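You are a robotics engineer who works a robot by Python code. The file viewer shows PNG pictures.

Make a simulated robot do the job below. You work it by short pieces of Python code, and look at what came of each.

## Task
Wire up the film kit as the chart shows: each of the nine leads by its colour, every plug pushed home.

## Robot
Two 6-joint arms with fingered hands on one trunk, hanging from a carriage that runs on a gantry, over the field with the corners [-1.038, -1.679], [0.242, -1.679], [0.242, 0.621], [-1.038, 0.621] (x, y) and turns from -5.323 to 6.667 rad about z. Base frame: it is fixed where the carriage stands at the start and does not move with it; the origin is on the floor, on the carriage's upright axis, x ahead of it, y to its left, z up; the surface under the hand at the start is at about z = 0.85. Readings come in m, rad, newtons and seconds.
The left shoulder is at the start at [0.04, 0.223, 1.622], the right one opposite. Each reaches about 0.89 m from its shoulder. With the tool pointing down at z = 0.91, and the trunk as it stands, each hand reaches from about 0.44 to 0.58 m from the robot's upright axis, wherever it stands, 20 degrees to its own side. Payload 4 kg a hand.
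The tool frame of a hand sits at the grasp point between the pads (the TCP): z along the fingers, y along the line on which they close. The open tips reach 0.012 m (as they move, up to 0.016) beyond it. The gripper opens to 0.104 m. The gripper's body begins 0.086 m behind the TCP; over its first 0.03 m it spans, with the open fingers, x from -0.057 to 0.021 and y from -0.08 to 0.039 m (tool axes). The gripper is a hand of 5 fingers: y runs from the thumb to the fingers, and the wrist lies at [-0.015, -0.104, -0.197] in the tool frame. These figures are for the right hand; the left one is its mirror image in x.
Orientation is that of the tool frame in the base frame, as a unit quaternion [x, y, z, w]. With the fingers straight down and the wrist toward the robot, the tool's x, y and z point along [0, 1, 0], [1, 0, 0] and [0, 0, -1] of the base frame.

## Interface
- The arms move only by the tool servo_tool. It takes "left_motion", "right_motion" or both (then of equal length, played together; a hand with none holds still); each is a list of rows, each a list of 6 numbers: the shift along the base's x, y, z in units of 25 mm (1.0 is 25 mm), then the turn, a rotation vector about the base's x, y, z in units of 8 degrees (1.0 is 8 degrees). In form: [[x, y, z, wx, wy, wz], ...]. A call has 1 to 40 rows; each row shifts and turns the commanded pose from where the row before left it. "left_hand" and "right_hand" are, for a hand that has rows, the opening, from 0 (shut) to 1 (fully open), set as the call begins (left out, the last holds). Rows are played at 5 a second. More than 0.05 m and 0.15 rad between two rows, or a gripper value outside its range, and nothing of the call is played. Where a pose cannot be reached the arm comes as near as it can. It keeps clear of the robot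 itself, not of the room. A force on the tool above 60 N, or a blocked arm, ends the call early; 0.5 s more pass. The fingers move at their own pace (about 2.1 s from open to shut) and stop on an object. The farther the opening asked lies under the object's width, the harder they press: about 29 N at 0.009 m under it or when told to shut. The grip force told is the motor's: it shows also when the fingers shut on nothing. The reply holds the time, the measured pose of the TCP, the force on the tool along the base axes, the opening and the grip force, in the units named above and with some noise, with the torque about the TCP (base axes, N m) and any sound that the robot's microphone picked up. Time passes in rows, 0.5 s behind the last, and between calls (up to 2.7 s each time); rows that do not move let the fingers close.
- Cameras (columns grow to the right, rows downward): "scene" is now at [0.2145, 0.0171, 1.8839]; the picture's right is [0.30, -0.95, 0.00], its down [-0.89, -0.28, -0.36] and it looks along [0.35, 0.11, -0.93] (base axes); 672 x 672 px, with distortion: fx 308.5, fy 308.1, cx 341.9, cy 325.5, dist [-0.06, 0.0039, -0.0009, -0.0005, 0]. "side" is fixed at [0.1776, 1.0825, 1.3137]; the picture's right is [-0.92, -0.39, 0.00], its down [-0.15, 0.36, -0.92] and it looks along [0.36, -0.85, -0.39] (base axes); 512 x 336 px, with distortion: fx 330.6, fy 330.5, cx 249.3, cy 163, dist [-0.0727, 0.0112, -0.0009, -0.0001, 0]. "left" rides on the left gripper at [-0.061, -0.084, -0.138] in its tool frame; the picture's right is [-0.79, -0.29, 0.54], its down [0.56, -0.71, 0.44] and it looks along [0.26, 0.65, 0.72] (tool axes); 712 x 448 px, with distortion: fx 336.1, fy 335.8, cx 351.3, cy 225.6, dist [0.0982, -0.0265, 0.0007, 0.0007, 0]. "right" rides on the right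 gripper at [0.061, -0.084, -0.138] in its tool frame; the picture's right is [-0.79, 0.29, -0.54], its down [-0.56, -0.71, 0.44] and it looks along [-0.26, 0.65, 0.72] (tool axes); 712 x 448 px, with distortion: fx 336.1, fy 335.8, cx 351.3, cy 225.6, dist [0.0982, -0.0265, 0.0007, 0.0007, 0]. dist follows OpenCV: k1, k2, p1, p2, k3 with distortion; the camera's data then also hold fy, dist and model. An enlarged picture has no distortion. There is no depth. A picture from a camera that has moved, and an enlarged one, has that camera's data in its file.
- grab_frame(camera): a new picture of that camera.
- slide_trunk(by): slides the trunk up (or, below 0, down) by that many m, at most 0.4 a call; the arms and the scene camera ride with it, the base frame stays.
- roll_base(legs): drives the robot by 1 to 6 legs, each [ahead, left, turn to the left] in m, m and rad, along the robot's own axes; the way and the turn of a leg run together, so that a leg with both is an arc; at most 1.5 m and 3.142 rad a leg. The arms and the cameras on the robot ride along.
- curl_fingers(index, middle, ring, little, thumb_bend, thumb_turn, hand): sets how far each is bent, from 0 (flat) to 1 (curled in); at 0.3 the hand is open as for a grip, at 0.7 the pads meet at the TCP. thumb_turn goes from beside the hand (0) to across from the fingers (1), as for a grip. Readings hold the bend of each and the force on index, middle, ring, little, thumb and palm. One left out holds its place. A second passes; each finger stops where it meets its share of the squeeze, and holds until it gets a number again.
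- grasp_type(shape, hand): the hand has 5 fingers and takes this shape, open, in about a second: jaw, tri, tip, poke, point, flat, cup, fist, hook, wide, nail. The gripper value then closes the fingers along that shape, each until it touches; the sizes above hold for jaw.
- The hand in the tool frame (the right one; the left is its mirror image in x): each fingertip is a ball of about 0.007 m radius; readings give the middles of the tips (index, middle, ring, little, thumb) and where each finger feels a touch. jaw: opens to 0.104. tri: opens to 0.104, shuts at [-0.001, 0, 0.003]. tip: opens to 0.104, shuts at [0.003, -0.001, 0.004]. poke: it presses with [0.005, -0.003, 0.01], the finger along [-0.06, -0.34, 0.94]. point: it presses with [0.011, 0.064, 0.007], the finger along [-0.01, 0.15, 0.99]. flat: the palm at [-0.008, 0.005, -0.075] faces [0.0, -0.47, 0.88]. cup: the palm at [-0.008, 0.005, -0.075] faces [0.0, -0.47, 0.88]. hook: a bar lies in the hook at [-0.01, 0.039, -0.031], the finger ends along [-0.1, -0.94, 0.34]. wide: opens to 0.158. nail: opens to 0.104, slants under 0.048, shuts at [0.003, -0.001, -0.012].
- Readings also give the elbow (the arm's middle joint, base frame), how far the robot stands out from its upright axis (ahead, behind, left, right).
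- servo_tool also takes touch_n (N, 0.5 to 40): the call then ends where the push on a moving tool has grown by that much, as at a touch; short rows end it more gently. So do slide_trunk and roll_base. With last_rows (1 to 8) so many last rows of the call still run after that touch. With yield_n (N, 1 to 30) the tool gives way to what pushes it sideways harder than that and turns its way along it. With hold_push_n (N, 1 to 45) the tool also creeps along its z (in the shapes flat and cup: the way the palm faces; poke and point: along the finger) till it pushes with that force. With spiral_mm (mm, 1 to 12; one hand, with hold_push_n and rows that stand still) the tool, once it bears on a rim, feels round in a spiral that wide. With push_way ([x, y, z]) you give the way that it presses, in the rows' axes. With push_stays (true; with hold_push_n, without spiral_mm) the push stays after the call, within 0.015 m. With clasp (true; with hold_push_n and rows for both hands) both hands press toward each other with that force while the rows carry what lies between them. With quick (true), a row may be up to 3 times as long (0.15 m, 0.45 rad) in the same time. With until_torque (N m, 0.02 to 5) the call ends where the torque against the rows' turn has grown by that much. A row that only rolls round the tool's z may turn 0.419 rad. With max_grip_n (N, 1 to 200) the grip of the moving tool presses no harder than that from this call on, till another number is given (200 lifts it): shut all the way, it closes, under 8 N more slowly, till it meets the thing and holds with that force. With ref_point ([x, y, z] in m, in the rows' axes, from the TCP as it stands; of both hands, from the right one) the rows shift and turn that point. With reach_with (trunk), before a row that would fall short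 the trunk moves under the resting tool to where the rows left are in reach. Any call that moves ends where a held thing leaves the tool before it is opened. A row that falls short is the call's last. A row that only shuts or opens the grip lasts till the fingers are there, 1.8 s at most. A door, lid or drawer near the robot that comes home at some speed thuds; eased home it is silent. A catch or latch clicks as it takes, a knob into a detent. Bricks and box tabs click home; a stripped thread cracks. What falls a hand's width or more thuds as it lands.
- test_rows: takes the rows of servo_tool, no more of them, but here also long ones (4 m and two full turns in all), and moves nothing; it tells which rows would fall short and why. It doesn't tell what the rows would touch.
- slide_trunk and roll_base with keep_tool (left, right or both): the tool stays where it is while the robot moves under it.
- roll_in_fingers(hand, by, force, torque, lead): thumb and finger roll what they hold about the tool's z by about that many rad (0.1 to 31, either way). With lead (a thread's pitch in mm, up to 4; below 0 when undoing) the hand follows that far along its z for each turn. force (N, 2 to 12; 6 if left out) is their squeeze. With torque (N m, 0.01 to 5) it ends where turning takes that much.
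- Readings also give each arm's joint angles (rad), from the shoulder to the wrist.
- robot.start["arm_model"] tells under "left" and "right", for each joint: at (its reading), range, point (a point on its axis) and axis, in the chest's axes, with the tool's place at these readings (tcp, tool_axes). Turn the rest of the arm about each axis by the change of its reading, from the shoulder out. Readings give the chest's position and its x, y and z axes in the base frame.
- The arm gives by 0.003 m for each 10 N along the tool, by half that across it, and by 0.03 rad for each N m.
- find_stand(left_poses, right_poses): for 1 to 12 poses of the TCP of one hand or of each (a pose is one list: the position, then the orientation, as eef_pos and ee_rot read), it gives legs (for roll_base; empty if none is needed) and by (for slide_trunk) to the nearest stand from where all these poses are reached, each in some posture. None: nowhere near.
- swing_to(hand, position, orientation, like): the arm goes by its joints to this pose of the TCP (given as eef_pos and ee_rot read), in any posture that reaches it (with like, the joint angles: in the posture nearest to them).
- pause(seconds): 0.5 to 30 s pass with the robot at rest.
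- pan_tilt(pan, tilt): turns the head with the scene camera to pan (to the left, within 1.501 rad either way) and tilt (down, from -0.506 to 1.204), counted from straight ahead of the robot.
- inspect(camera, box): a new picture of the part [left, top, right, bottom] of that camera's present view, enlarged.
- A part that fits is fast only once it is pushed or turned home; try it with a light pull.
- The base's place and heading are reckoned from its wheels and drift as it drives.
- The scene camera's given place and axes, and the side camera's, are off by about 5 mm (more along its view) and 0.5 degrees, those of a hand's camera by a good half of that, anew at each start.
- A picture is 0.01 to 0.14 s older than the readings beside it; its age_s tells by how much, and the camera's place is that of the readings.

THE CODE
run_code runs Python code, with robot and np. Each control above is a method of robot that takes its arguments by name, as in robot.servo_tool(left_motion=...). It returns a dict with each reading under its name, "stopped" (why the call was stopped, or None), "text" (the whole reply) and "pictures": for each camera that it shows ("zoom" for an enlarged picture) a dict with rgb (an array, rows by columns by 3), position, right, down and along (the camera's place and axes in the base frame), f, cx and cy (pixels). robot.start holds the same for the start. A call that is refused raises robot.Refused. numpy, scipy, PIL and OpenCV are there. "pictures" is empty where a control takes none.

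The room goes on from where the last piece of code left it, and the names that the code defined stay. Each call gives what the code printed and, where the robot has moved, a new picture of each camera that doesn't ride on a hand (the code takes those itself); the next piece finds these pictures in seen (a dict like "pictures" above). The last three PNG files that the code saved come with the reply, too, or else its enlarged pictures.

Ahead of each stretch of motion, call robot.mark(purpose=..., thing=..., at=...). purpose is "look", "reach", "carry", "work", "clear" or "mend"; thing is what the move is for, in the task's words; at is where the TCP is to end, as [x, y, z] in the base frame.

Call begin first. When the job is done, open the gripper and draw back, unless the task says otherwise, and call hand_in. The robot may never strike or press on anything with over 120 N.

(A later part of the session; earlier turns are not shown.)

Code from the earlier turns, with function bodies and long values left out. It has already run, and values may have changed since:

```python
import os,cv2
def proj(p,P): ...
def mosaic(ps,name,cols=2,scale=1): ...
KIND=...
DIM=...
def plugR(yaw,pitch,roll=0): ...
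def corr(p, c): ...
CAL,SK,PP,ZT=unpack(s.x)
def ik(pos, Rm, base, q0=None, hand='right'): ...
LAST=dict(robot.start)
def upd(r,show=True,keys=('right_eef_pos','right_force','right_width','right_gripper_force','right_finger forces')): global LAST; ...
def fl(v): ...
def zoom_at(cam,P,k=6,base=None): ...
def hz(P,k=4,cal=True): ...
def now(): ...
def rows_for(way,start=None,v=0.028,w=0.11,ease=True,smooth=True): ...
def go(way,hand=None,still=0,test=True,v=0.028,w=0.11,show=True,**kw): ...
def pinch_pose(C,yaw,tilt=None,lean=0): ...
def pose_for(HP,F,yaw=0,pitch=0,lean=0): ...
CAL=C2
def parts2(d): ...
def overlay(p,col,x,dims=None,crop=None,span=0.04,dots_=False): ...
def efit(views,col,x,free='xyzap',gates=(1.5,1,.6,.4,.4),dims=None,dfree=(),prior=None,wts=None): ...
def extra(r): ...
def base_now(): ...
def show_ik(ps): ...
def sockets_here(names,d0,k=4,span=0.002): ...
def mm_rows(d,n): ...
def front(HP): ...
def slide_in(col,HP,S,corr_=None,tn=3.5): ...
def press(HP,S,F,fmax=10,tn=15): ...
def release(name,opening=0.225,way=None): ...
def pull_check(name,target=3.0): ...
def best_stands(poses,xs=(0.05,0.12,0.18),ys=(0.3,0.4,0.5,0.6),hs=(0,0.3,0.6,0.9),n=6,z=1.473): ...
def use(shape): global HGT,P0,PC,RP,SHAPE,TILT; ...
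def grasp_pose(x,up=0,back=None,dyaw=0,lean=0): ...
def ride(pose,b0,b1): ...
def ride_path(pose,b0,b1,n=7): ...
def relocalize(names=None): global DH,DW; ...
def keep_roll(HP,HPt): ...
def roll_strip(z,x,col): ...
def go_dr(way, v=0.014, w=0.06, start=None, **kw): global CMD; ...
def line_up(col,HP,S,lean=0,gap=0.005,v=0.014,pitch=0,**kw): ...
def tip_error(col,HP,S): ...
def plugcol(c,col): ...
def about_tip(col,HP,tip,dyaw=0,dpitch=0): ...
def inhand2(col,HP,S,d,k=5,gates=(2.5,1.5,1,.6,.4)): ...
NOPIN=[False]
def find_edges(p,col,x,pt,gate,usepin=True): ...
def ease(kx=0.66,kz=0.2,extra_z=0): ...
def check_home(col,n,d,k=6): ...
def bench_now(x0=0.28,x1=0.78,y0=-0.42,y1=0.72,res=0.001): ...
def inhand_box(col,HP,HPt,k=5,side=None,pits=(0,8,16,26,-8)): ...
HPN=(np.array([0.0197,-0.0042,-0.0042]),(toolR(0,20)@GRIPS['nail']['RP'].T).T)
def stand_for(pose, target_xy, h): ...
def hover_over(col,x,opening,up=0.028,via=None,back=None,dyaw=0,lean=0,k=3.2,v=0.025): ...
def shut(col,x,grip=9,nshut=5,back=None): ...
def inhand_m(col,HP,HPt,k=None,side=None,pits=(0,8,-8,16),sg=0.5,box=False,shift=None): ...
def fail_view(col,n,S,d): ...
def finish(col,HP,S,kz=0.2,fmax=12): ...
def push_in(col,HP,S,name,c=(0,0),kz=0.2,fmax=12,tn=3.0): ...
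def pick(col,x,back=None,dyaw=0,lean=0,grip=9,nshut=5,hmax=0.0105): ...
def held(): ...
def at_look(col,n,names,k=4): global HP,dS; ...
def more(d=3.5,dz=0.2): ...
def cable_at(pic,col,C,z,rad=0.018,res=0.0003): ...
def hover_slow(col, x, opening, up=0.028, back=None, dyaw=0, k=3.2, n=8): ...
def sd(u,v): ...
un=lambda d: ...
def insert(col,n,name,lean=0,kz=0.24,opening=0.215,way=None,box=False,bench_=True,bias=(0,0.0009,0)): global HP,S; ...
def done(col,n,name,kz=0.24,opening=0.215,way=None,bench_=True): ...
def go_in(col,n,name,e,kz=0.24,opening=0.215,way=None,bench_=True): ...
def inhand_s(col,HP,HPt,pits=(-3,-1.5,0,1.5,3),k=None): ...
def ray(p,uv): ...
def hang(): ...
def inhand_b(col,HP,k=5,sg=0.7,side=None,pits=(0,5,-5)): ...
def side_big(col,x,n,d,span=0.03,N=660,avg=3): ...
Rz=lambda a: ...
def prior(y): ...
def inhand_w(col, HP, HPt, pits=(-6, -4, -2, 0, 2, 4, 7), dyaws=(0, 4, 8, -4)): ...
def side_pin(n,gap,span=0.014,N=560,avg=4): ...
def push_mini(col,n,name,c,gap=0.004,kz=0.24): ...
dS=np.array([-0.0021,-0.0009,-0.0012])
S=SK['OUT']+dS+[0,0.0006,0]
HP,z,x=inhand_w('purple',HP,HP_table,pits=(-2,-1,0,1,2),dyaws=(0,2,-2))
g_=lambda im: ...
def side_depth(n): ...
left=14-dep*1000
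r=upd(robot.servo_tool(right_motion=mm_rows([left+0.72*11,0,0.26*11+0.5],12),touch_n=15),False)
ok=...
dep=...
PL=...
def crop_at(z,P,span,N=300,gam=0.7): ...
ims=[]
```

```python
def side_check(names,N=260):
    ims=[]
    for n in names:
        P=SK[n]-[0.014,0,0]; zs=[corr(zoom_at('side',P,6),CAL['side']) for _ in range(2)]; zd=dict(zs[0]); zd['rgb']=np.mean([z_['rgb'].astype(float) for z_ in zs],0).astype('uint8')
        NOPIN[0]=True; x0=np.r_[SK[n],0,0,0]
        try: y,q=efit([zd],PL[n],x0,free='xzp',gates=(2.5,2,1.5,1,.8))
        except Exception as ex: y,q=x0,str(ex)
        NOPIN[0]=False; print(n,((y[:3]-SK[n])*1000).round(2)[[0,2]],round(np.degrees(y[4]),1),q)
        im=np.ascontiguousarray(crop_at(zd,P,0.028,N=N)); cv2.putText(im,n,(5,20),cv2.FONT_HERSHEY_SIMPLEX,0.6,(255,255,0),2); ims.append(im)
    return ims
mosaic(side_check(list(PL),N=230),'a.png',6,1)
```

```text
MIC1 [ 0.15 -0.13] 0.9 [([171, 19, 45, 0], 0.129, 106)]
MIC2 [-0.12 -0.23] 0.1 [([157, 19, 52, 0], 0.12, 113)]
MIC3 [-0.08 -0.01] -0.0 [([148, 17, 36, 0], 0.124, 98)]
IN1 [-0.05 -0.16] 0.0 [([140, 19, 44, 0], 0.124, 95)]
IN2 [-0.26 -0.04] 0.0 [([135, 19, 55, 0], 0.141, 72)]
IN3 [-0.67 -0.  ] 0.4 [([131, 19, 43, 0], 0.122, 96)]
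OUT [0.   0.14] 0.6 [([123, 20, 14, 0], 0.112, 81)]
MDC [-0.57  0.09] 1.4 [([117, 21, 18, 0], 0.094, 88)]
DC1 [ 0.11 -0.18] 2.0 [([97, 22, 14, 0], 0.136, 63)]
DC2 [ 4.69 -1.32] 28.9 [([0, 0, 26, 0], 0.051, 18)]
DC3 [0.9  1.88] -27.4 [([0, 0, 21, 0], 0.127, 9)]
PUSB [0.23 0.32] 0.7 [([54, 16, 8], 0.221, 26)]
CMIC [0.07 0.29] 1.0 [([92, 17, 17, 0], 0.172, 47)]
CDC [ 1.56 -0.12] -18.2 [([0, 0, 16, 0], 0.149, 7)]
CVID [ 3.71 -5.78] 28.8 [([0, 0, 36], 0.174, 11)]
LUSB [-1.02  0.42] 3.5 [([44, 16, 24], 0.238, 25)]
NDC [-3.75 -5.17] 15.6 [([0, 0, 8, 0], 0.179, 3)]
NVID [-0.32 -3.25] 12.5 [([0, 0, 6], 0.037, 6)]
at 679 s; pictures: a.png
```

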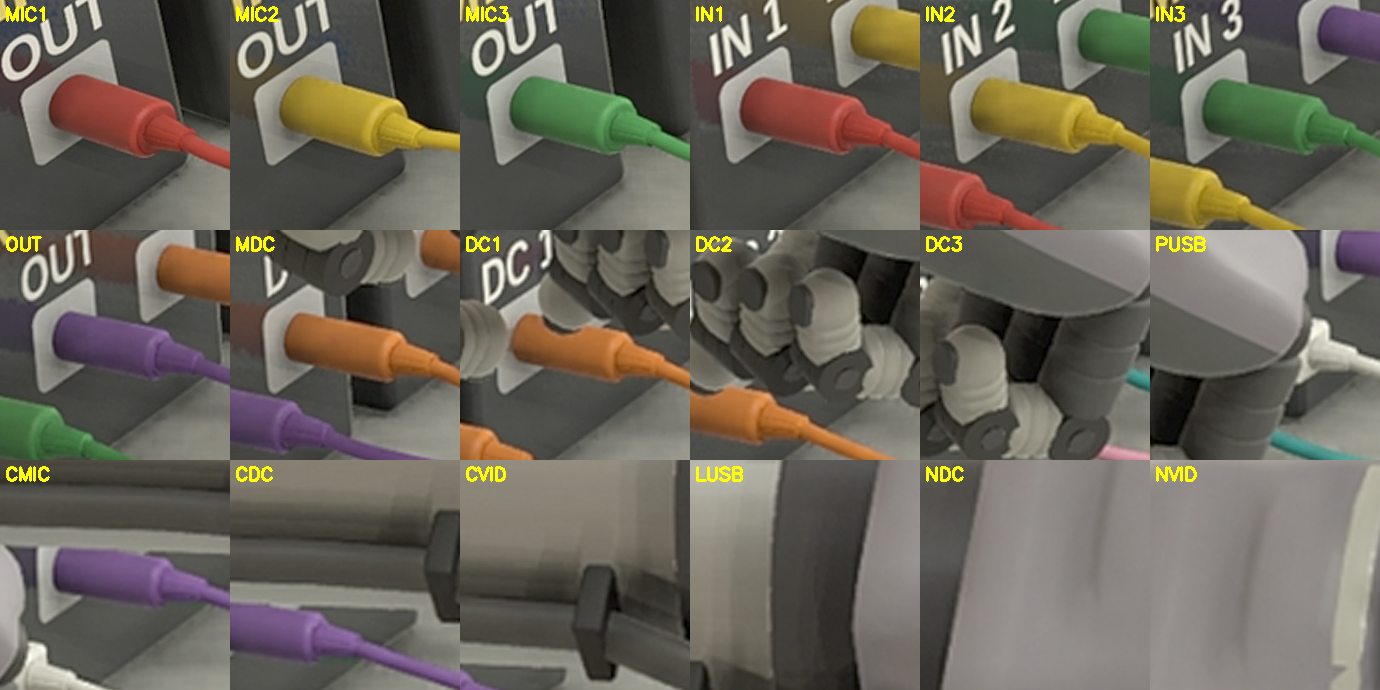

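```python
ims=[]
for n in ('IN2','IN3','OUT','MDC'):
    P=SK[n]+dS-[0.002,0,0]
    try:
        zz=[hz(P,6) for _ in range(2)]; z=dict(zz[0]); z['rgb']=np.mean([a['rgb'].astype(float) for a in zz],0)
        im=np.ascontiguousarray(crop_at(z,P,0.012,N=340)); cv2.putText(im,n,(5,20),cv2.FONT_HERSHEY_SIMPLEX,0.6,(255,255,0),2); ims.append(im)
        z=hz(SK[n]+dS-[0.012,0,0],5); NOPIN[0]=True
        x,q=efit([z],PL[n],np.r_[SK[n]+dS-[0.0005,0.002,0],-0.03,0,0],free='xyz',gates=(2.5,2,1.5,1,.6,.4)); NOPIN[0]=False; print(n,((x[:3]-SK[n]-dS)*1000).round(1),q)
    except Exception as ex: print(n,ex)
NOPIN[0]=False
mosaic(ims,'a.png',4,1)
# plate position in the side camera, to tell gaps from map errors
for n in ('IN1','IN2','IN3','OUT','MDC','DC1'): print(n,(SK[n]*1000).round(1))
```

```text
IN2 [-0.5 -2.   0. ] [([0, 0, 0, 0], 9.0, 0)]
IN3 [-0.3 -2.7 -1.3] [([155, 32, 0, 0], 0.145, 81)]
OUT [ 0.4 -3.2 -2.7] [([214, 28, 0, 0], 0.103, 136)]
MDC [ 0.  -4.3 -2.1] [([144, 0, 0, 0], 0.146, 62)]
IN1 [734.2 454.2 890.7]
IN2 [734.2 411.4 890.7]
IN3 [734.2 368.5 890.7]
OUT [734.2 319.8 890.7]
MDC [734.2 274.8 890.7]
DC1 [734.2 211.2 890.7]
at 679 s; pictures: a.png
```

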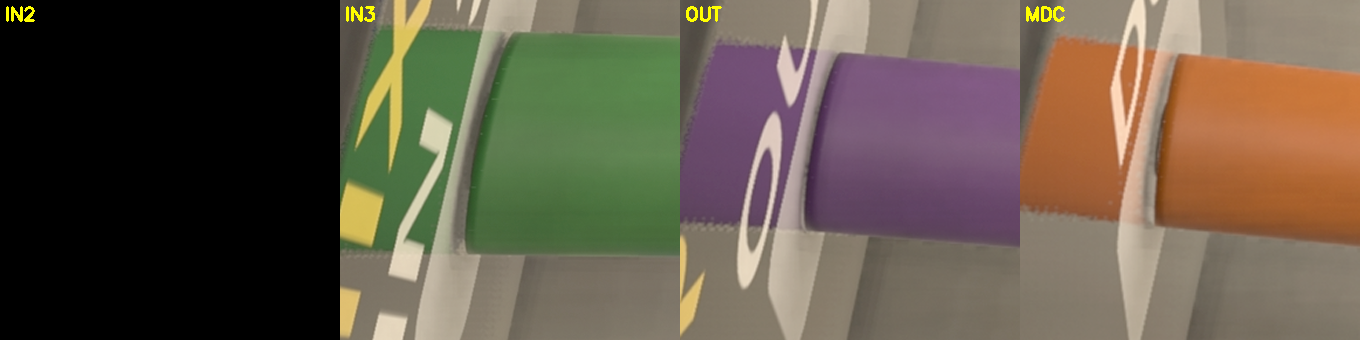

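```python
use('tip')
dP=dS+np.array([0.0002,-0.0012,0.0006])
def behind(n,b,up=0): 
    return pinch_pose(SK[n]+dP+[-DIM[KIND[PL[n]]]['L']-b,0,up],0,None,0)
for n in ('IN3','MDC','DC3'): print(n,ik(*behind(n,-0.003),base_now())[0].round(2))
robot.mark(purpose='reach',thing='green plug in MIXER IN 3',at=fl(behind('IN3',0.012)[0]))
upd(robot.grasp_type(shape='tip',hand='right'),False)
a=behind('IN3',0.016,0.026); r=go([a],hand=0.075,v=0.008,w=0.03,still=2)
p,Rm=now(); P=p+np.array(LAST['right_fingertips'])@Rm.T; print(((P-SK['IN3']-dP)*1000).round(1),LAST['right_width'])
mosaic([robot.grab_frame(camera='right')['pictures']['right']['rgb'],cv2.resize(zoom_at('side',SK['IN3']-[0.04,0,-0.02],5)['rgb'],None,fx=1.33,fy=1.33)],'a.png',2,0.85)
```

```text
IN3 [ 0.17 -0.13  0.    1.14 -0.84 -1.34  2.35]
MDC [ 0.12  0.05  0.    1.21 -0.65 -1.31  2.28]
DC3 [ 0.09  0.35  0.    1.14 -0.36 -1.17  2.23]
t 682.9 stop None eef_pos=[0.6824, 0.3686, 0.9201] force=[-0.4, -0.2, 0.0] width=0.0072 gripper_force=0.0 finger forces=[0.0, 0.1, 0.1, 0.1, 0.0, 0.1]
[[ -45.7  -10.4   26.5]
 [ -76.6    8.4   68.3]
 [ -93.4   14.4   70.5]
 [-110.5   19.9   70.6]
 [ -46.3   12.1   26.9]] 0.0072
at 683 s; pictures: scene, side, a.png
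```

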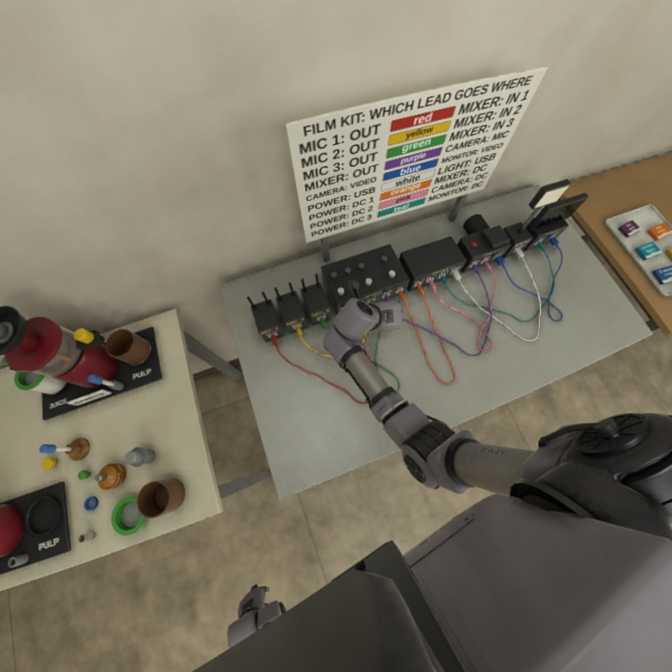

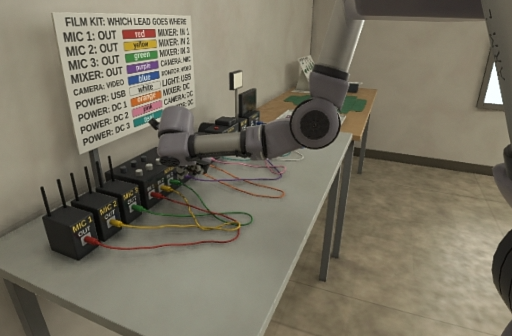

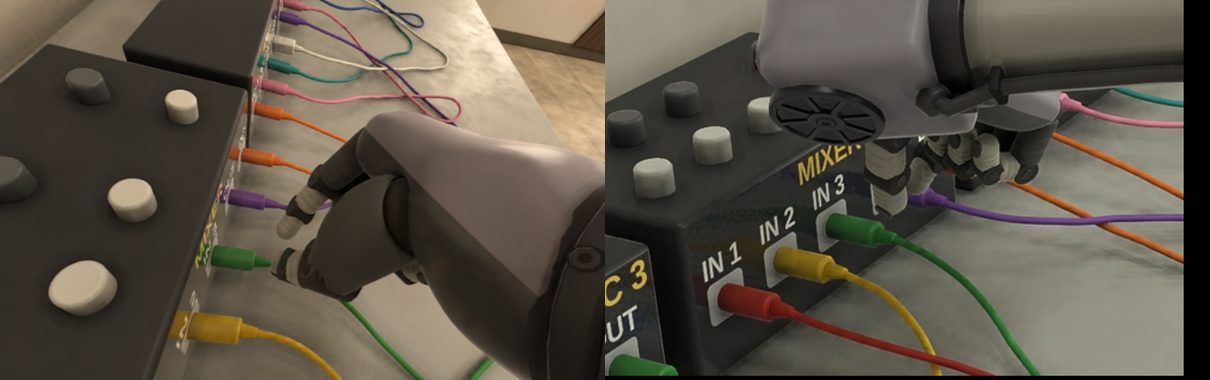

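```python
NAME={'IN3':'MIXER IN 3','MDC':'MIXER DC','DC3':'POWER DC 3','CDC':'CAMERA DC','CVID':'CAMERA VIDEO','NVID':'MONITOR VIDEO','NDC':'MONITOR DC','LUSB':'LIGHT USB'}
def seat_fit(n,d):
    z=hz(SK[n]+d-[0.016,0,0],5); NOPIN[0]=True; x0=np.r_[SK[n]+d-[0.0005,0,0],-0.02,0,0]
    x,q=efit([z],PL[n],x0,free='xya',gates=(3.5,2.5,1.5,1,.6,.4)); NOPIN[0]=False
    print(n,'seat',((x[:3]-SK[n])*1000).round(1),np.degrees(x[3]).round(1),q); return x,q,z
def repress(n,x,f=9):
    col=PL[n]; D=DIM[KIND[col]]; u=plugR(x[3],0)[:,0]; p,Rm=now(); M=(p+np.array(LAST['right_fingertips'])[[0,4]]@Rm.T).mean(0)
    contact={'jack':4.3,'dc':3.4,'mini':3.4}.get(KIND[col],6.5)
    T_=x[:3]-u*(D['L']+(contact+5)/1000); robot.mark(purpose='work',thing='press the %s plug fully home in %s'%(col,NAME[n]),at=fl(p+T_-M+[0.005,0,0]))
    d=(T_-M)*1000; rows=mm_rows(d*0.2,1)+mm_rows(d*0.7,3)+mm_rows(d*0.1,1)+mm_rows([5,0,0],3)+mm_rows([0.72*f,0,0.2*f],5)
    r=upd(robot.servo_tool(right_motion=rows,touch_n=f+3),False); print('pressed',r['right_force'],r['right_finger forces'],r['right_width'],r['stopped'],extra(r)); return r
x,q,z=seat_fit('IN3',dP); assert q[0][2]>100 and abs(x[1]-SK['IN3'][1]-dP[1])<0.004
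r=repress('IN3',x)
mosaic([overlay(z,'green',x,crop=400,span=0.03),hz(SK['IN3']+dP-[0.02,0,0],4)['rgb'],crop_at(corr(zoom_at('side',SK['IN3']-[0.02,0,0],6),CAL['side']),SK['IN3']-[0.02,0,0],0.035,N=440)],'a.png',3,0.7)
```

```text
IN3 seat [-2.6 -1.5 -0.6] 0.3 [([223, 53, 0, 0], 0.094, 192)]
pressed [-1.9, 2.0, 0.3] [0.4, 0.0, 0.0, 0.0, 2.2, 0.1] 0.0088 None []
at 686 s; pictures: scene, side, a.png
```

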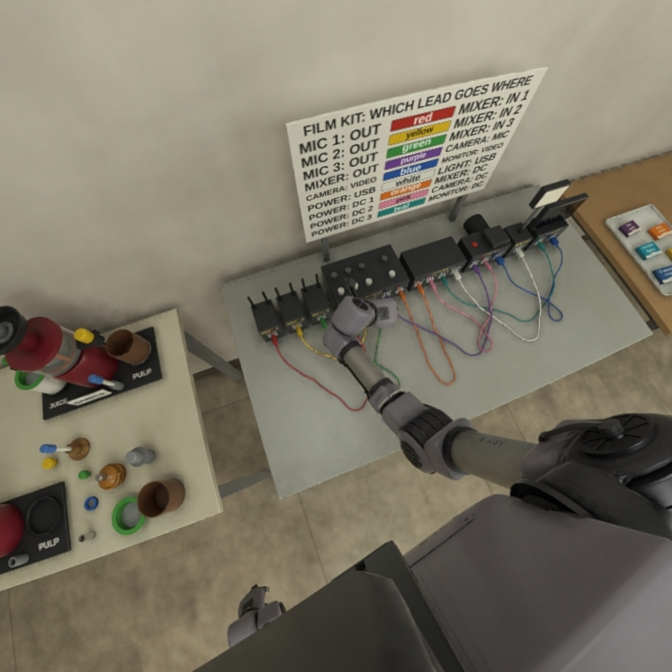

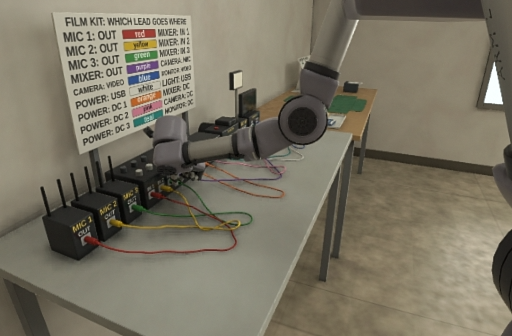

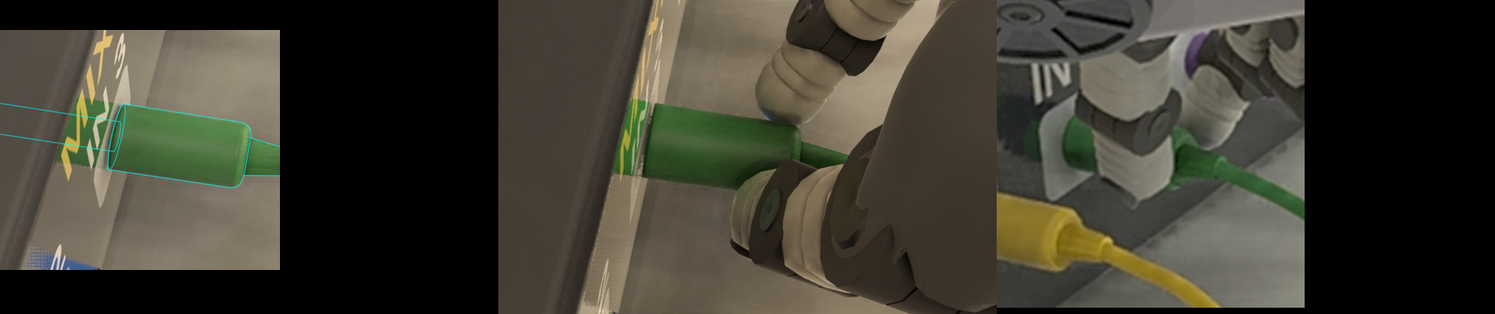

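```python
r=upd(robot.servo_tool(right_motion=mm_rows([0,0.9,-0.5],2)+[[0.]*6],right_hand=0.0,max_grip_n=14),False); print(r['right_force'],r['right_finger forces'],r['right_width'])
f0=-r['right_force'][0]; d=0.72*max(9-f0,1)
r=upd(robot.servo_tool(right_motion=mm_rows([d,0,0.2*d/0.72],5),touch_n=11),False); print(r['right_force'],r['right_finger forces'],r['right_width'],extra(r))
def gapview(n,d,N=340):
    P=SK[n]+d-[0.002,0,0]; im=np.ascontiguousarray(crop_at(hz(P,6),P,0.012,N=N)); cv2.putText(im,n,(5,20),cv2.FONT_HERSHEY_SIMPLEX,0.6,(255,255,0),2); return im
mosaic([gapview('IN3',dP,440),hz(SK['IN3']+dP-[0.02,0,0],4)['rgb'],crop_at(corr(zoom_at('side',SK['IN3']-[0.02,0,0],6),CAL['side']),SK['IN3']-[0.02,0,0],0.035,N=440)],'a.png',3,0.7)
```

```text
[0.6, 1.9, 3.1] [11.0, 0.0, 0.0, 0.0, 12.6, 0.1] 0.0089
[-9.4, 0.9, 4.4] [12.7, 0.1, 0.0, 0.1, 13.6, 0.0] 0.0087 []
at 689 s; pictures: scene, side, a.png
```

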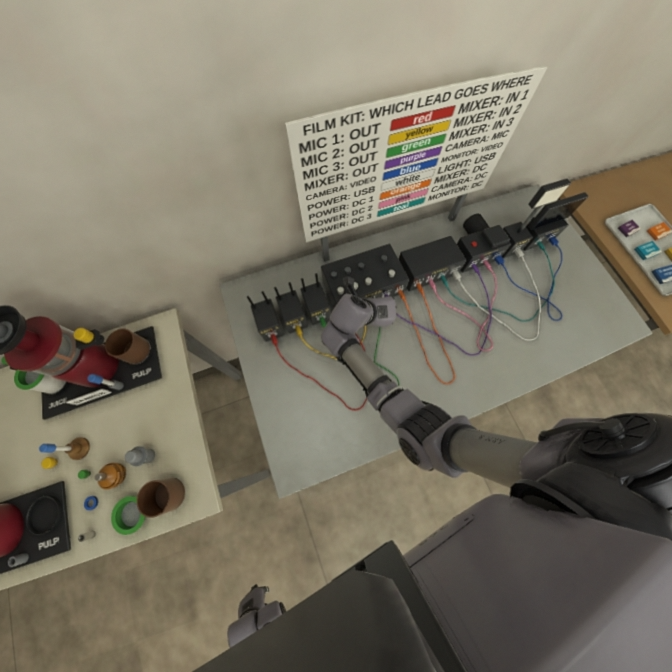

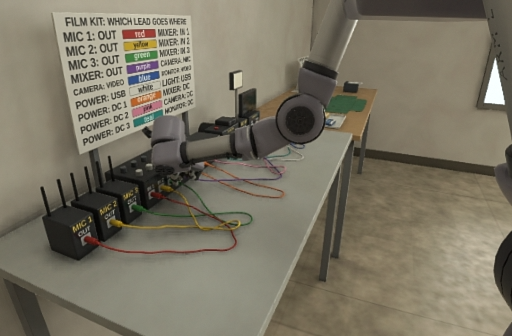

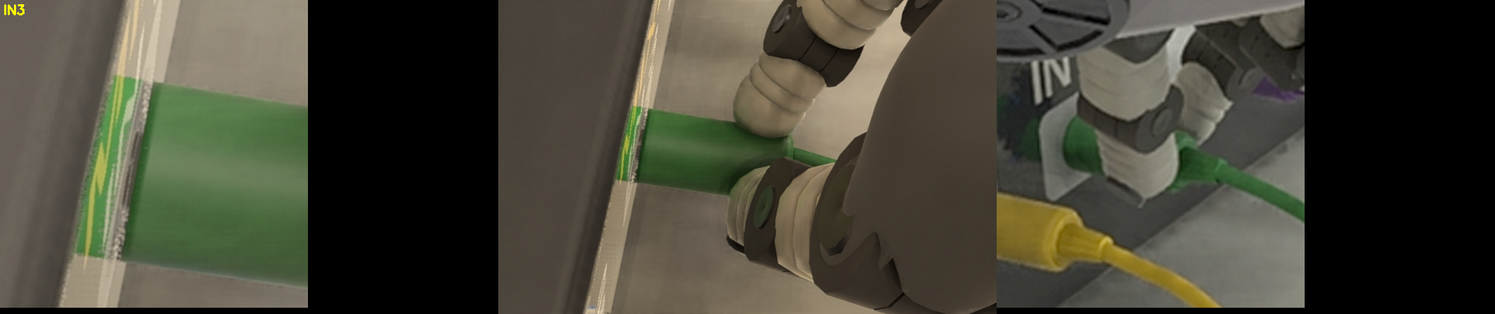

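```python
r=upd(robot.servo_tool(right_motion=mm_rows([2.6,0.2,2.0],4),touch_n=8),False); print(r['right_force'],r['right_finger forces'],r['right_width'],extra(r))
mosaic([gapview('IN3',dP,440),hz(SK['IN3']+dP-[0.02,0,0],4)['rgb'],crop_at(corr(zoom_at('side',SK['IN3']-[0.02,0,0],6),CAL['side']),SK['IN3']-[0.02,0,0],0.035,N=440)],'a.png',3,0.7)
```

```text
[-3.2, 0.9, 5.5] [0.0, 0.1, 0.0, 0.1, 8.0, 0.0] 0.0073 []
at 690 s; pictures: scene, side, a.png
```

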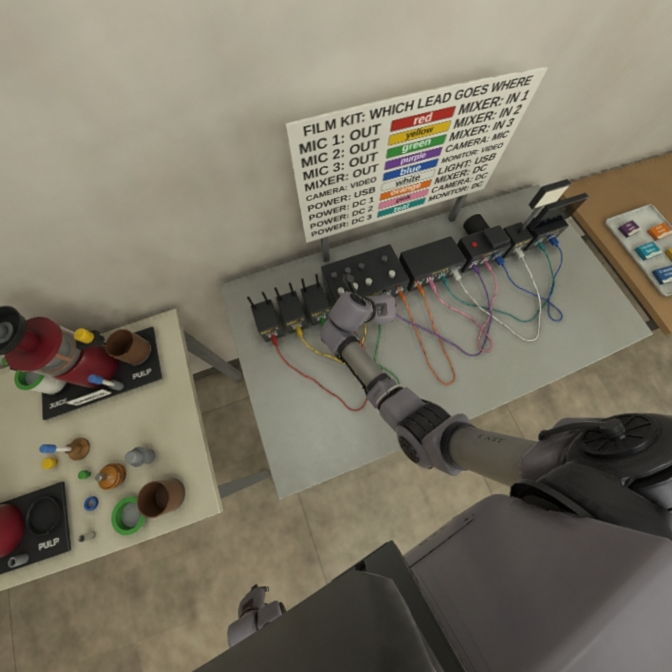

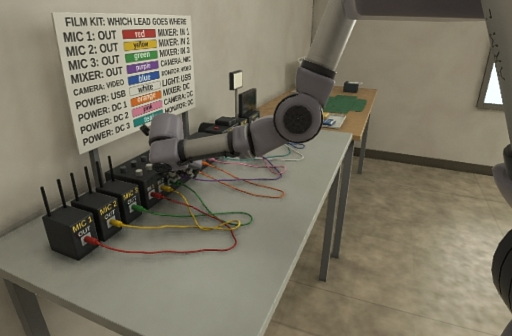

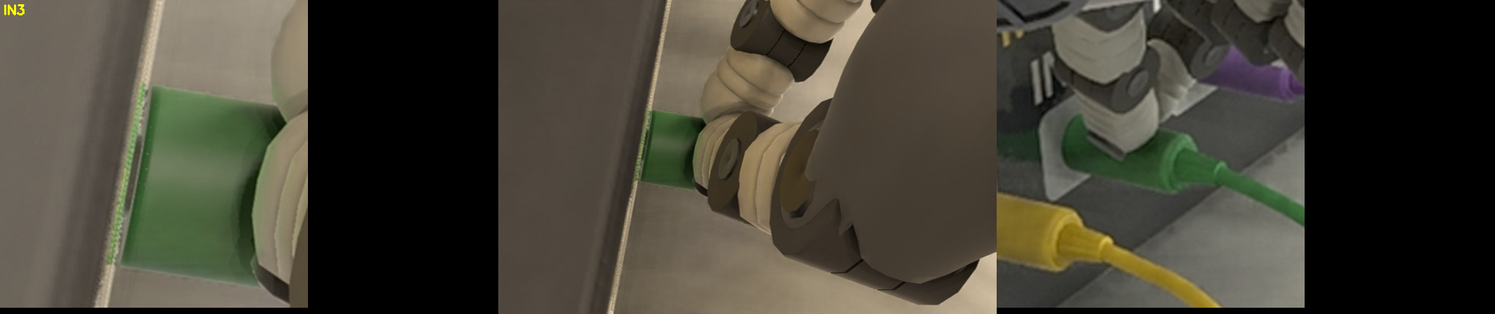

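```python
use('nail'); BACK=0.019
def seat_pose(n,d,lean,up=0.0,yaw=0): return pose_for(HPN,SK[n]+d+[0,0,up],yaw,0,lean)
a=seat_pose('IN3',dP,-8,0.032)
robot.mark(purpose='mend',thing='green plug in MIXER IN 3',at=fl(a[0]))
p,Rm=now(); r=go([(p+[-0.002,0,0.012],None),(p+[-0.022,0,0.036],None)],v=0.012)
upd(robot.grasp_type(shape='nail',hand='right'),False)
a=seat_pose('IN3',dP-[0.008,0,0],-8,0.028); show_ik([a,seat_pose('IN3',dP,-8)])
r=go([a],hand=0.19,v=0.005,w=0.03,still=1)
x,q,z=seat_fit('IN3',dP)
p,Rm=now(); P=p+np.array(LAST['right_fingertips'])@Rm.T; print(((P[[0,4]]-x[:3])*1000).round(1),LAST['right_width'])
ims=side_check(['IN2','IN3','OUT'],N=300); mosaic([overlay(z,'green',x,crop=300,span=0.03)]+ims,'a.png',4,1)
```

```text
t 691.2 stop stopped in row 3 (right hand): the held thing left the tool; the commanded pose is now the measured one eef_pos=[0.7087, 0.3692, 0.908] force=[1.2, -0.1, -0.1] width=0.0049 gripper_force=10.1 finger forces=[0.1, 0.0, 0.1, 0.1, 0.0, 0.0]
[ 0.2  -0.11  0.    1.24 -0.67 -1.44  2.24] 0.0
[ 0.24 -0.1   0.    1.09 -0.67 -1.36  2.31] 0.0
t 694.3 stop None eef_pos=[0.7068, 0.3676, 0.9076] force=[0.3, -0.1, 1.4] width=0.0605 gripper_force=0.1 finger forces=[1.9, 0.1, 0.1, 0.1, 0.0, 0.0]
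IN3 seat [-4.8 -0.3 -0.6] -0.8 [([168, 24, 0, 12], 0.106, 113)]
[[-24.5 -51.7   8.5]
 [-20.6  18.8  33.4]] 0.0605
IN2 [-0.25 -0.  ] 0.2 [([135, 19, 38, 0], 0.137, 78)]
IN3 [-0.48 -0.05] 0.8 [([130, 20, 47, 0], 0.191, 76)]
OUT [ 0.46 -0.13] 4.4 [([104, 22, 18, 0], 0.181, 47)]
at 697 s; pictures: scene, side, a.png
```

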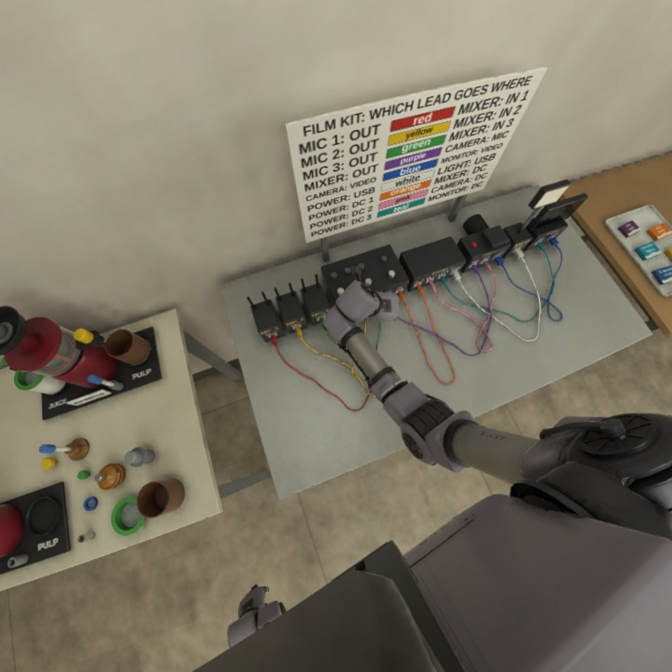

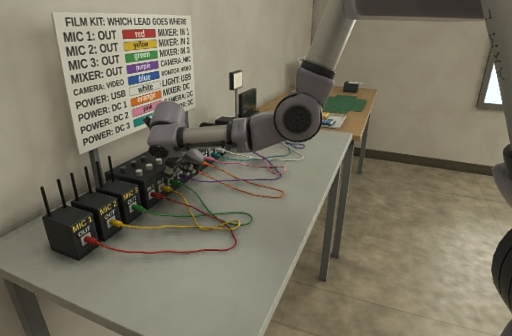

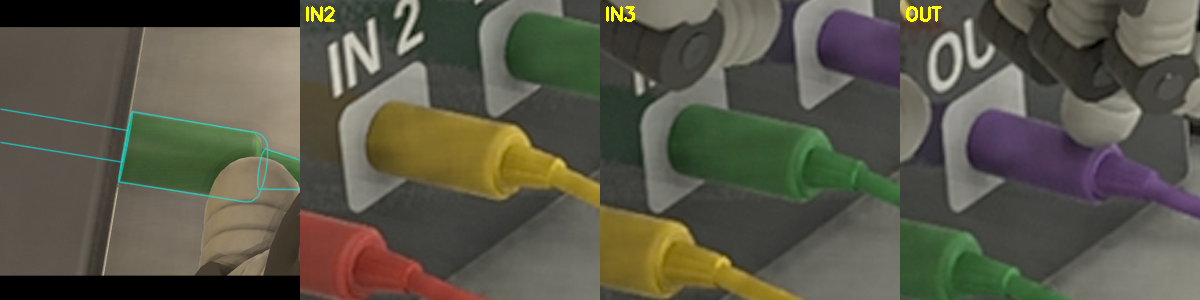

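```python
r=upd(robot.servo_tool(right_motion=mm_rows([0,-1,4],1)+mm_rows([-2,0,12],2),right_hand=0.8)); assert not r['stopped']
r=upd(robot.servo_tool(right_motion=[[0.]*6]*2,right_hand=0.19)); 
x,q,z=seat_fit('IN3',dP)
p,Rm=now(); P=p+np.array(LAST['right_fingertips'])@Rm.T; print(((P[[0,4]]-x[:3])*1000).round(1),LAST['right_width'])
ims=side_check(['IN2','IN3','OUT','MDC'],N=300); mosaic([overlay(z,'green',x,crop=300,span=0.03)]+ims[1:3]+[gapview('OUT',dP,300)],'a.png',4,1)
```

```text
t 699.7 stop None eef_pos=[0.7055, 0.3679, 0.924] force=[-0.6, 0.7, 0.2] width=0.0827 gripper_force=0.0 finger forces=[0.0, 0.0, 0.0, 0.1, 0.1, 0.0]
t 702.0 stop None eef_pos=[0.7058, 0.3678, 0.9242] force=[1.1, 0.4, 0.4] width=0.0191 gripper_force=0.1 finger forces=[0.0, 0.1, 0.0, 0.0, 0.1, 0.0]
IN3 seat [-4.5  0.2 -0.6] 0.1 [([186, 0, 0, 0], 0.05, 119)]
[[-26.4 -17.8  43.6]
 [-23.6  16.   49.1]] 0.0191
IN2 [-0.24 -0.04] 0.0 [([135, 19, 42, 0], 0.136, 76)]
IN3 [-0.47 -0.09] 0.8 [([130, 20, 44, 0], 0.151, 92)]
OUT [-0.21  0.17] 1.4 [([122, 21, 20, 0], 0.141, 76)]
MDC [-0.59  0.13] 1.6 [([59, 21, 13, 0], 0.163, 38)]
at 702 s; pictures: scene, side, a.png
```

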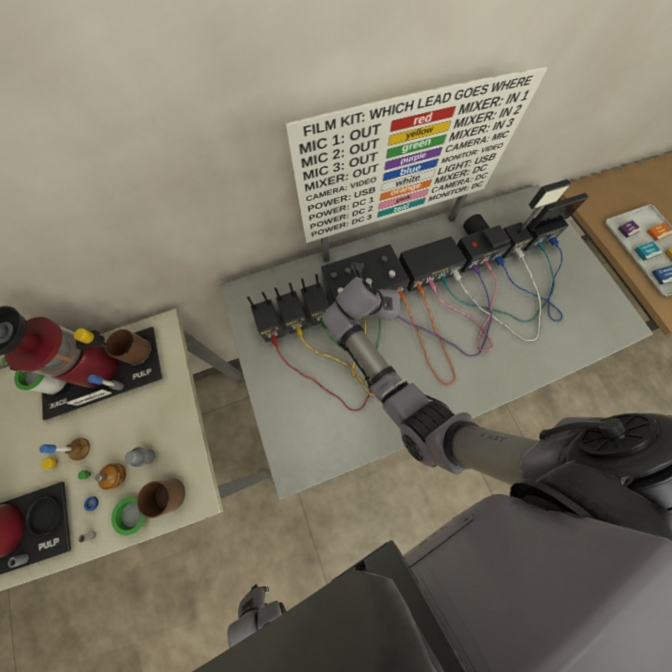

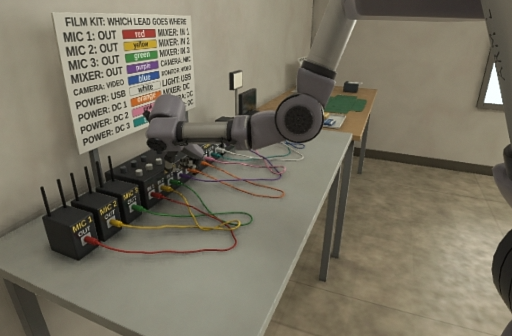

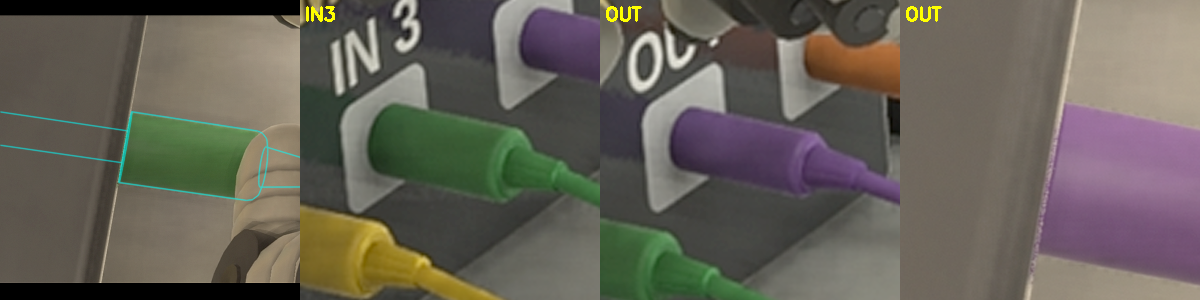

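```python
a=seat_pose('DC3',dP-[0.012,0,0],-9,0.03); show_ik([a,seat_pose('DC3',dP+[0.01,0,0],-9)])
robot.mark(purpose='reach',thing='teal plug in POWER DC 3',at=fl(seat_pose('DC3',dP,-9)[0]))
p,Rm=now(); r=go([(p+[-0.025,-0.06,0.008],None),(a[0]+[-0.012,0.04,0.014],a[1]),a],v=0.026,w=0.05); assert not r['stopped']
x,q,z=seat_fit('DC3',dP)
p,Rm=now(); P=p+np.array(LAST['right_fingertips'])@Rm.T; print(((P[[0,4]]-x[:3])*1000).round(1),LAST['right_width'])
mosaic([overlay(z,'teal',x,crop=300,span=0.03)]+[gapview(n,dP,300) for n in ('DC3','PUSB','CMIC','CDC','CVID','LUSB','NDC')],'a.png',4,1)
```

```text
[ 0.1   0.41  0.    1.25 -0.13 -1.31  2.13] 0.0
[ 0.22  0.37  0.    1.01 -0.19 -1.17  2.13] 0.0
t 704.8 stop None eef_pos=[0.7043, 0.1244, 0.9088] force=[-0.5, -0.5, -0.3] width=0.02 gripper_force=0.1 finger forces=[0.0, 0.0, 0.0, 0.0, 0.1, 0.0]
DC3 seat [-3.8 -0.8 -0.6] -2.5 [([180, 0, 0, 0], 0.159, 73)]
[[-28.6 -19.2  26.3]
 [-26.   14.5  32.5]] 0.02
at 705 s; pictures: scene, side, a.png
```

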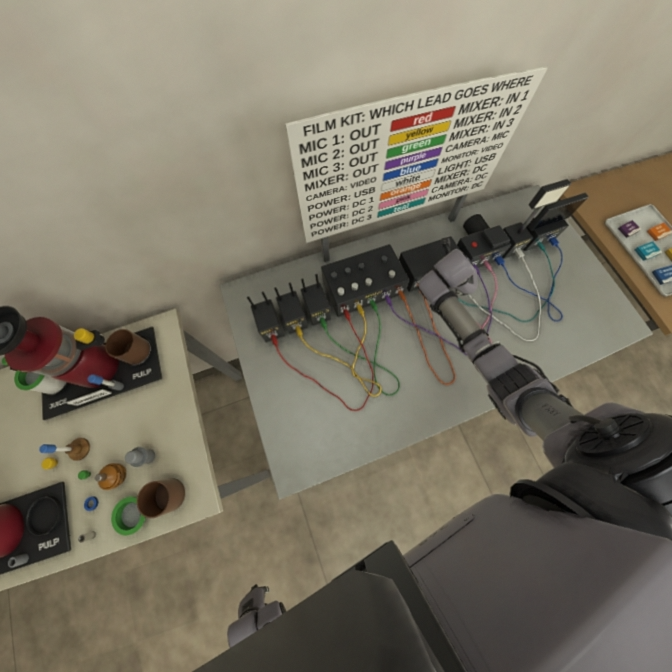

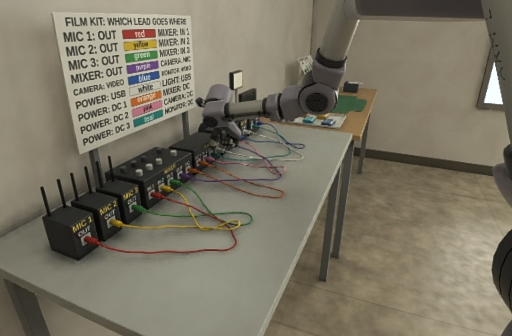

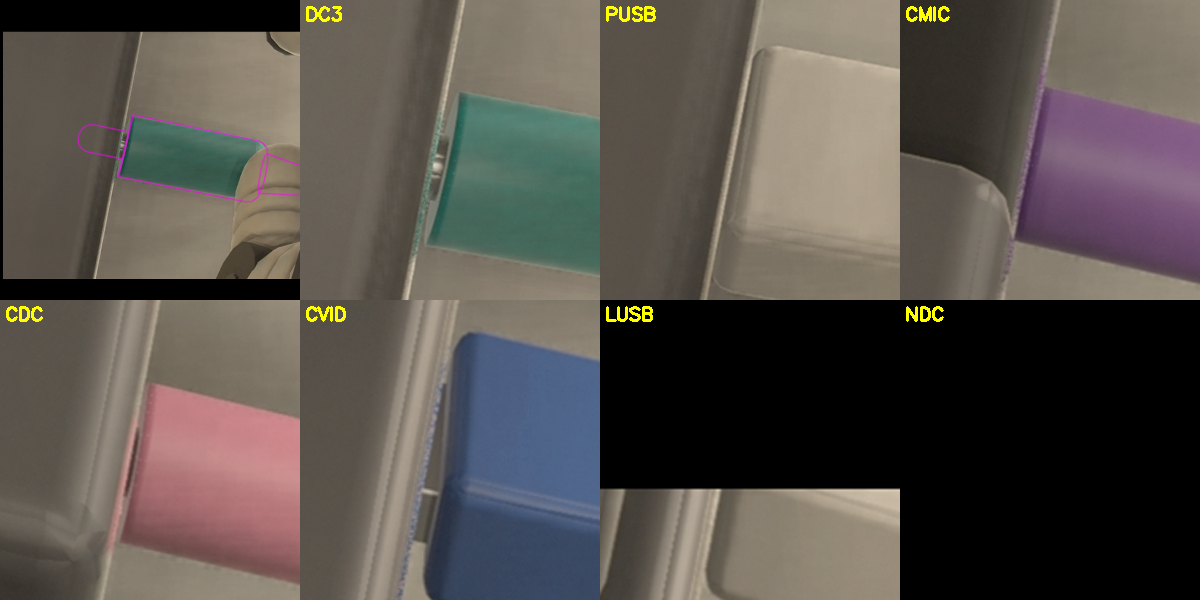

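```python
def neck_down(n,x,lean,back=0.0355,opening=0.09):
    # x: the seated plug in the frame of the present reading
    T_=pose_for(HPN,x[:3]-[back-0.019,0,0],0,0,lean); p,Rm=now()
    robot.mark(purpose='reach',thing='%s plug in %s'%(PL[n],NAME[n]),at=fl(T_[0]))
    rows=rows_for([(T_[0]+[-0.002,0,0.013],T_[1]),T_],v=0.006,w=0.04)
    r=upd(robot.servo_tool(right_motion=rows,right_hand=opening,touch_n=2.5),False)
    p,Rm=now(); P=p+np.array(LAST['right_fingertips'])@Rm.T; print('tips',((P[[0,4]]-x[:3])*1000).round(1).tolist(),r['right_width'],r['right_force'],r['right_finger forces'],r['stopped']); return r
def both(n,d): 
    return [hz(SK[n]+d-[0.025,0,0],4)['rgb'],crop_at(corr(zoom_at('side',SK[n]-[0.025,0,0],6),CAL['side']),SK[n]-[0.025,0,0],0.035,N=448)]
xd=np.r_[SK['DC3']+[-0.0036,-0.0014,-0.0008],0,0,0]
r=neck_down('DC3',xd,-4); mosaic(both('DC3',dP),'a.png',2,0.9)
```

```text
tips [[-34.9, -11.3, 3.5], [-34.8, 12.6, 5.9]] 0.0091 [-0.5, -0.1, -0.9] [0.0, 0.1, 0.0, 0.0, 0.0, 0.0] None
at 707 s; pictures: scene, side, a.png
```

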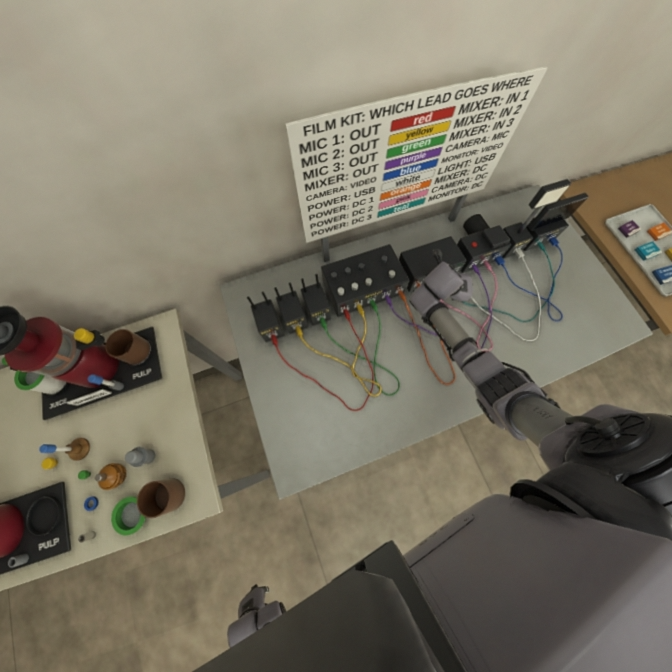

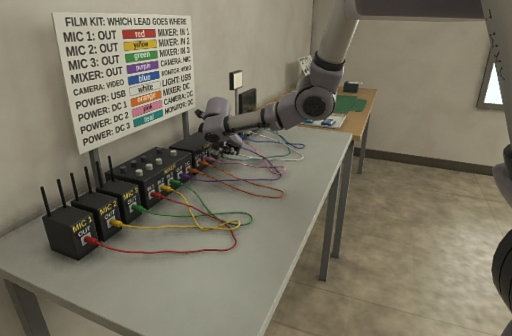

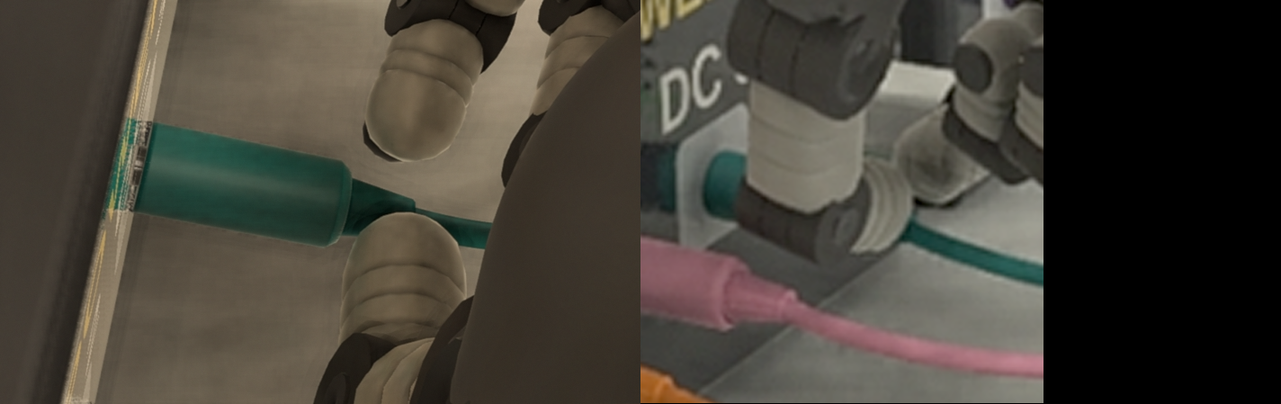

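```python
def rel_fit(n,x0):
    z=hz(x0[:3]-[0.016,0,0],5); NOPIN[0]=True; out=[]
    p,Rm=now(); P=p+np.array(LAST['right_fingertips'])[[0,4]]@Rm.T; M=P.mean(0)
    for dz in (-0.003,0,0.003):
        x,q=efit([z],PL[n],x0+[0,0.5*dz,dz,0,0,0],free='xyza',gates=(3.5,2.5,1.5,1,.6,.4,.4)); out.append((q[0][2],x))
        print(((x[:3]-SK[n])*1000).round(1),np.degrees(x[3]).round(1),q,'tips mid - axis',((M-x[:3]+plugR(x[3],0)[:,0]*0.035)*1000).round(1))
    NOPIN[0]=False; x=max(out,key=lambda a:a[0])[1]; return x,z,M
x,z,M=rel_fit('DC3',xd+[0,0,0,-0.03,0.02,0])
zd=corr(zoom_at('side',SK['DC3']-[0.025,0,0],6),CAL['side']); im=zd['rgb'].copy(); p,Rm=now()
for t in (p+np.array(LAST['right_fingertips'])[[0,4]]@Rm.T):
    w=t-(x[:3]-SK['DC3'])+[-0.001,0,0]; uv=proj(zd,w)[0]; rr=zd['f']*0.007/np.dot(w-zd['position'],zd['along']); cv2.circle(im,(int(round(uv[0]*8)),int(round(uv[1]*8))),int(rr*8),(0,255,255),1,cv2.LINE_AA,3)
zd2=dict(zd); zd2['rgb']=im
mosaic([overlay(z,'teal',x,crop=448,span=0.03),crop_at(zd2,SK['DC3']-[0.025,0,0],0.03,N=448)],'a.png',2)
```

```text
[-3.5 -3.8 -4.1] -1.4 [([212, 32, 0, 0], 0.03, 235)] tips mid - axis [0.  2.2 7.9]
[-3.5 -3.8 -4.1] -1.4 [([212, 32, 0, 0], 0.03, 236)] tips mid - axis [0.  2.2 8. ]
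[-3.5 -3.8 -4.1] -1.4 [([212, 32, 0, 0], 0.029, 237)] tips mid - axis [0.  2.2 8. ]
at 707 s; pictures: a.png
```

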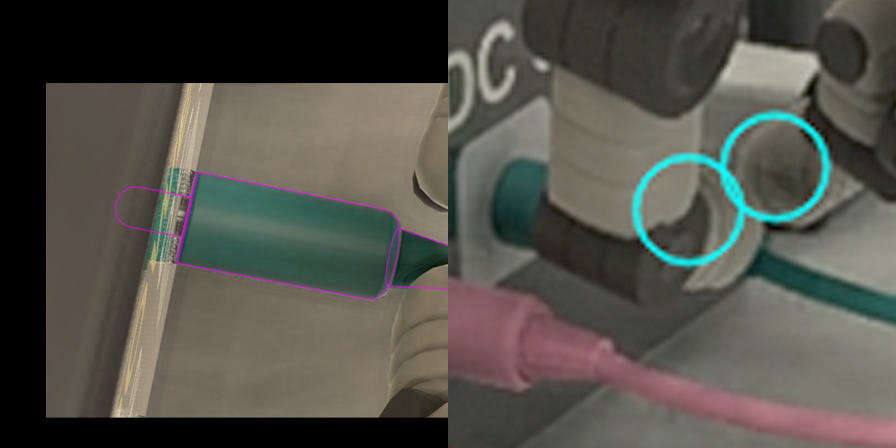

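```python
r=upd(robot.servo_tool(right_motion=mm_rows([0.8,-1.6,-6.2],4),touch_n=2.5),False); print(r['right_force'],r['right_finger forces'],r['stopped'])
x,z,M=rel_fit('DC3',x)
def tips_view(n,x,gap=0.001):
    zd=corr(zoom_at('side',SK[n]-[0.025,0,0],6),CAL['side']); im=zd['rgb'].copy(); p,Rm=now()
    for t in (p+np.array(LAST['right_fingertips'])[[0,4]]@Rm.T):
        w=t-(x[:3]-SK[n])+[-gap,0,0]; uv=proj(zd,w)[0]; rr=zd['f']*0.007/np.dot(w-zd['position'],zd['along']); cv2.circle(im,(int(round(uv[0]*8)),int(round(uv[1]*8))),int(rr*8),(0,255,255),1,cv2.LINE_AA,3)
    zd2=dict(zd); zd2['rgb']=im; return crop_at(zd2,SK[n]-[0.025,0,0],0.03,N=448)
mosaic([hz(x[:3]-[0.025,0,0],4)['rgb'],tips_view('DC3',x)],'a.png',2,0.9)
```

```text
[-0.8, 1.4, 1.1] [0.0, 0.0, 0.0, 0.0, 0.6, 0.0] None
[-3.6 -4.7 -3.6] -0.0 [([191, 28, 0, 0], 0.026, 217)] tips mid - axis [1.4 0.9 0.6]
[-3.6 -4.7 -3.6] -0.0 [([192, 28, 0, 0], 0.026, 218)] tips mid - axis [1.4 0.9 0.6]
[-3.6 -4.7 -3.6] -0.0 [([192, 28, 0, 0], 0.026, 218)] tips mid - axis [1.4 0.9 0.6]
at 708 s; pictures: scene, side, a.png
```

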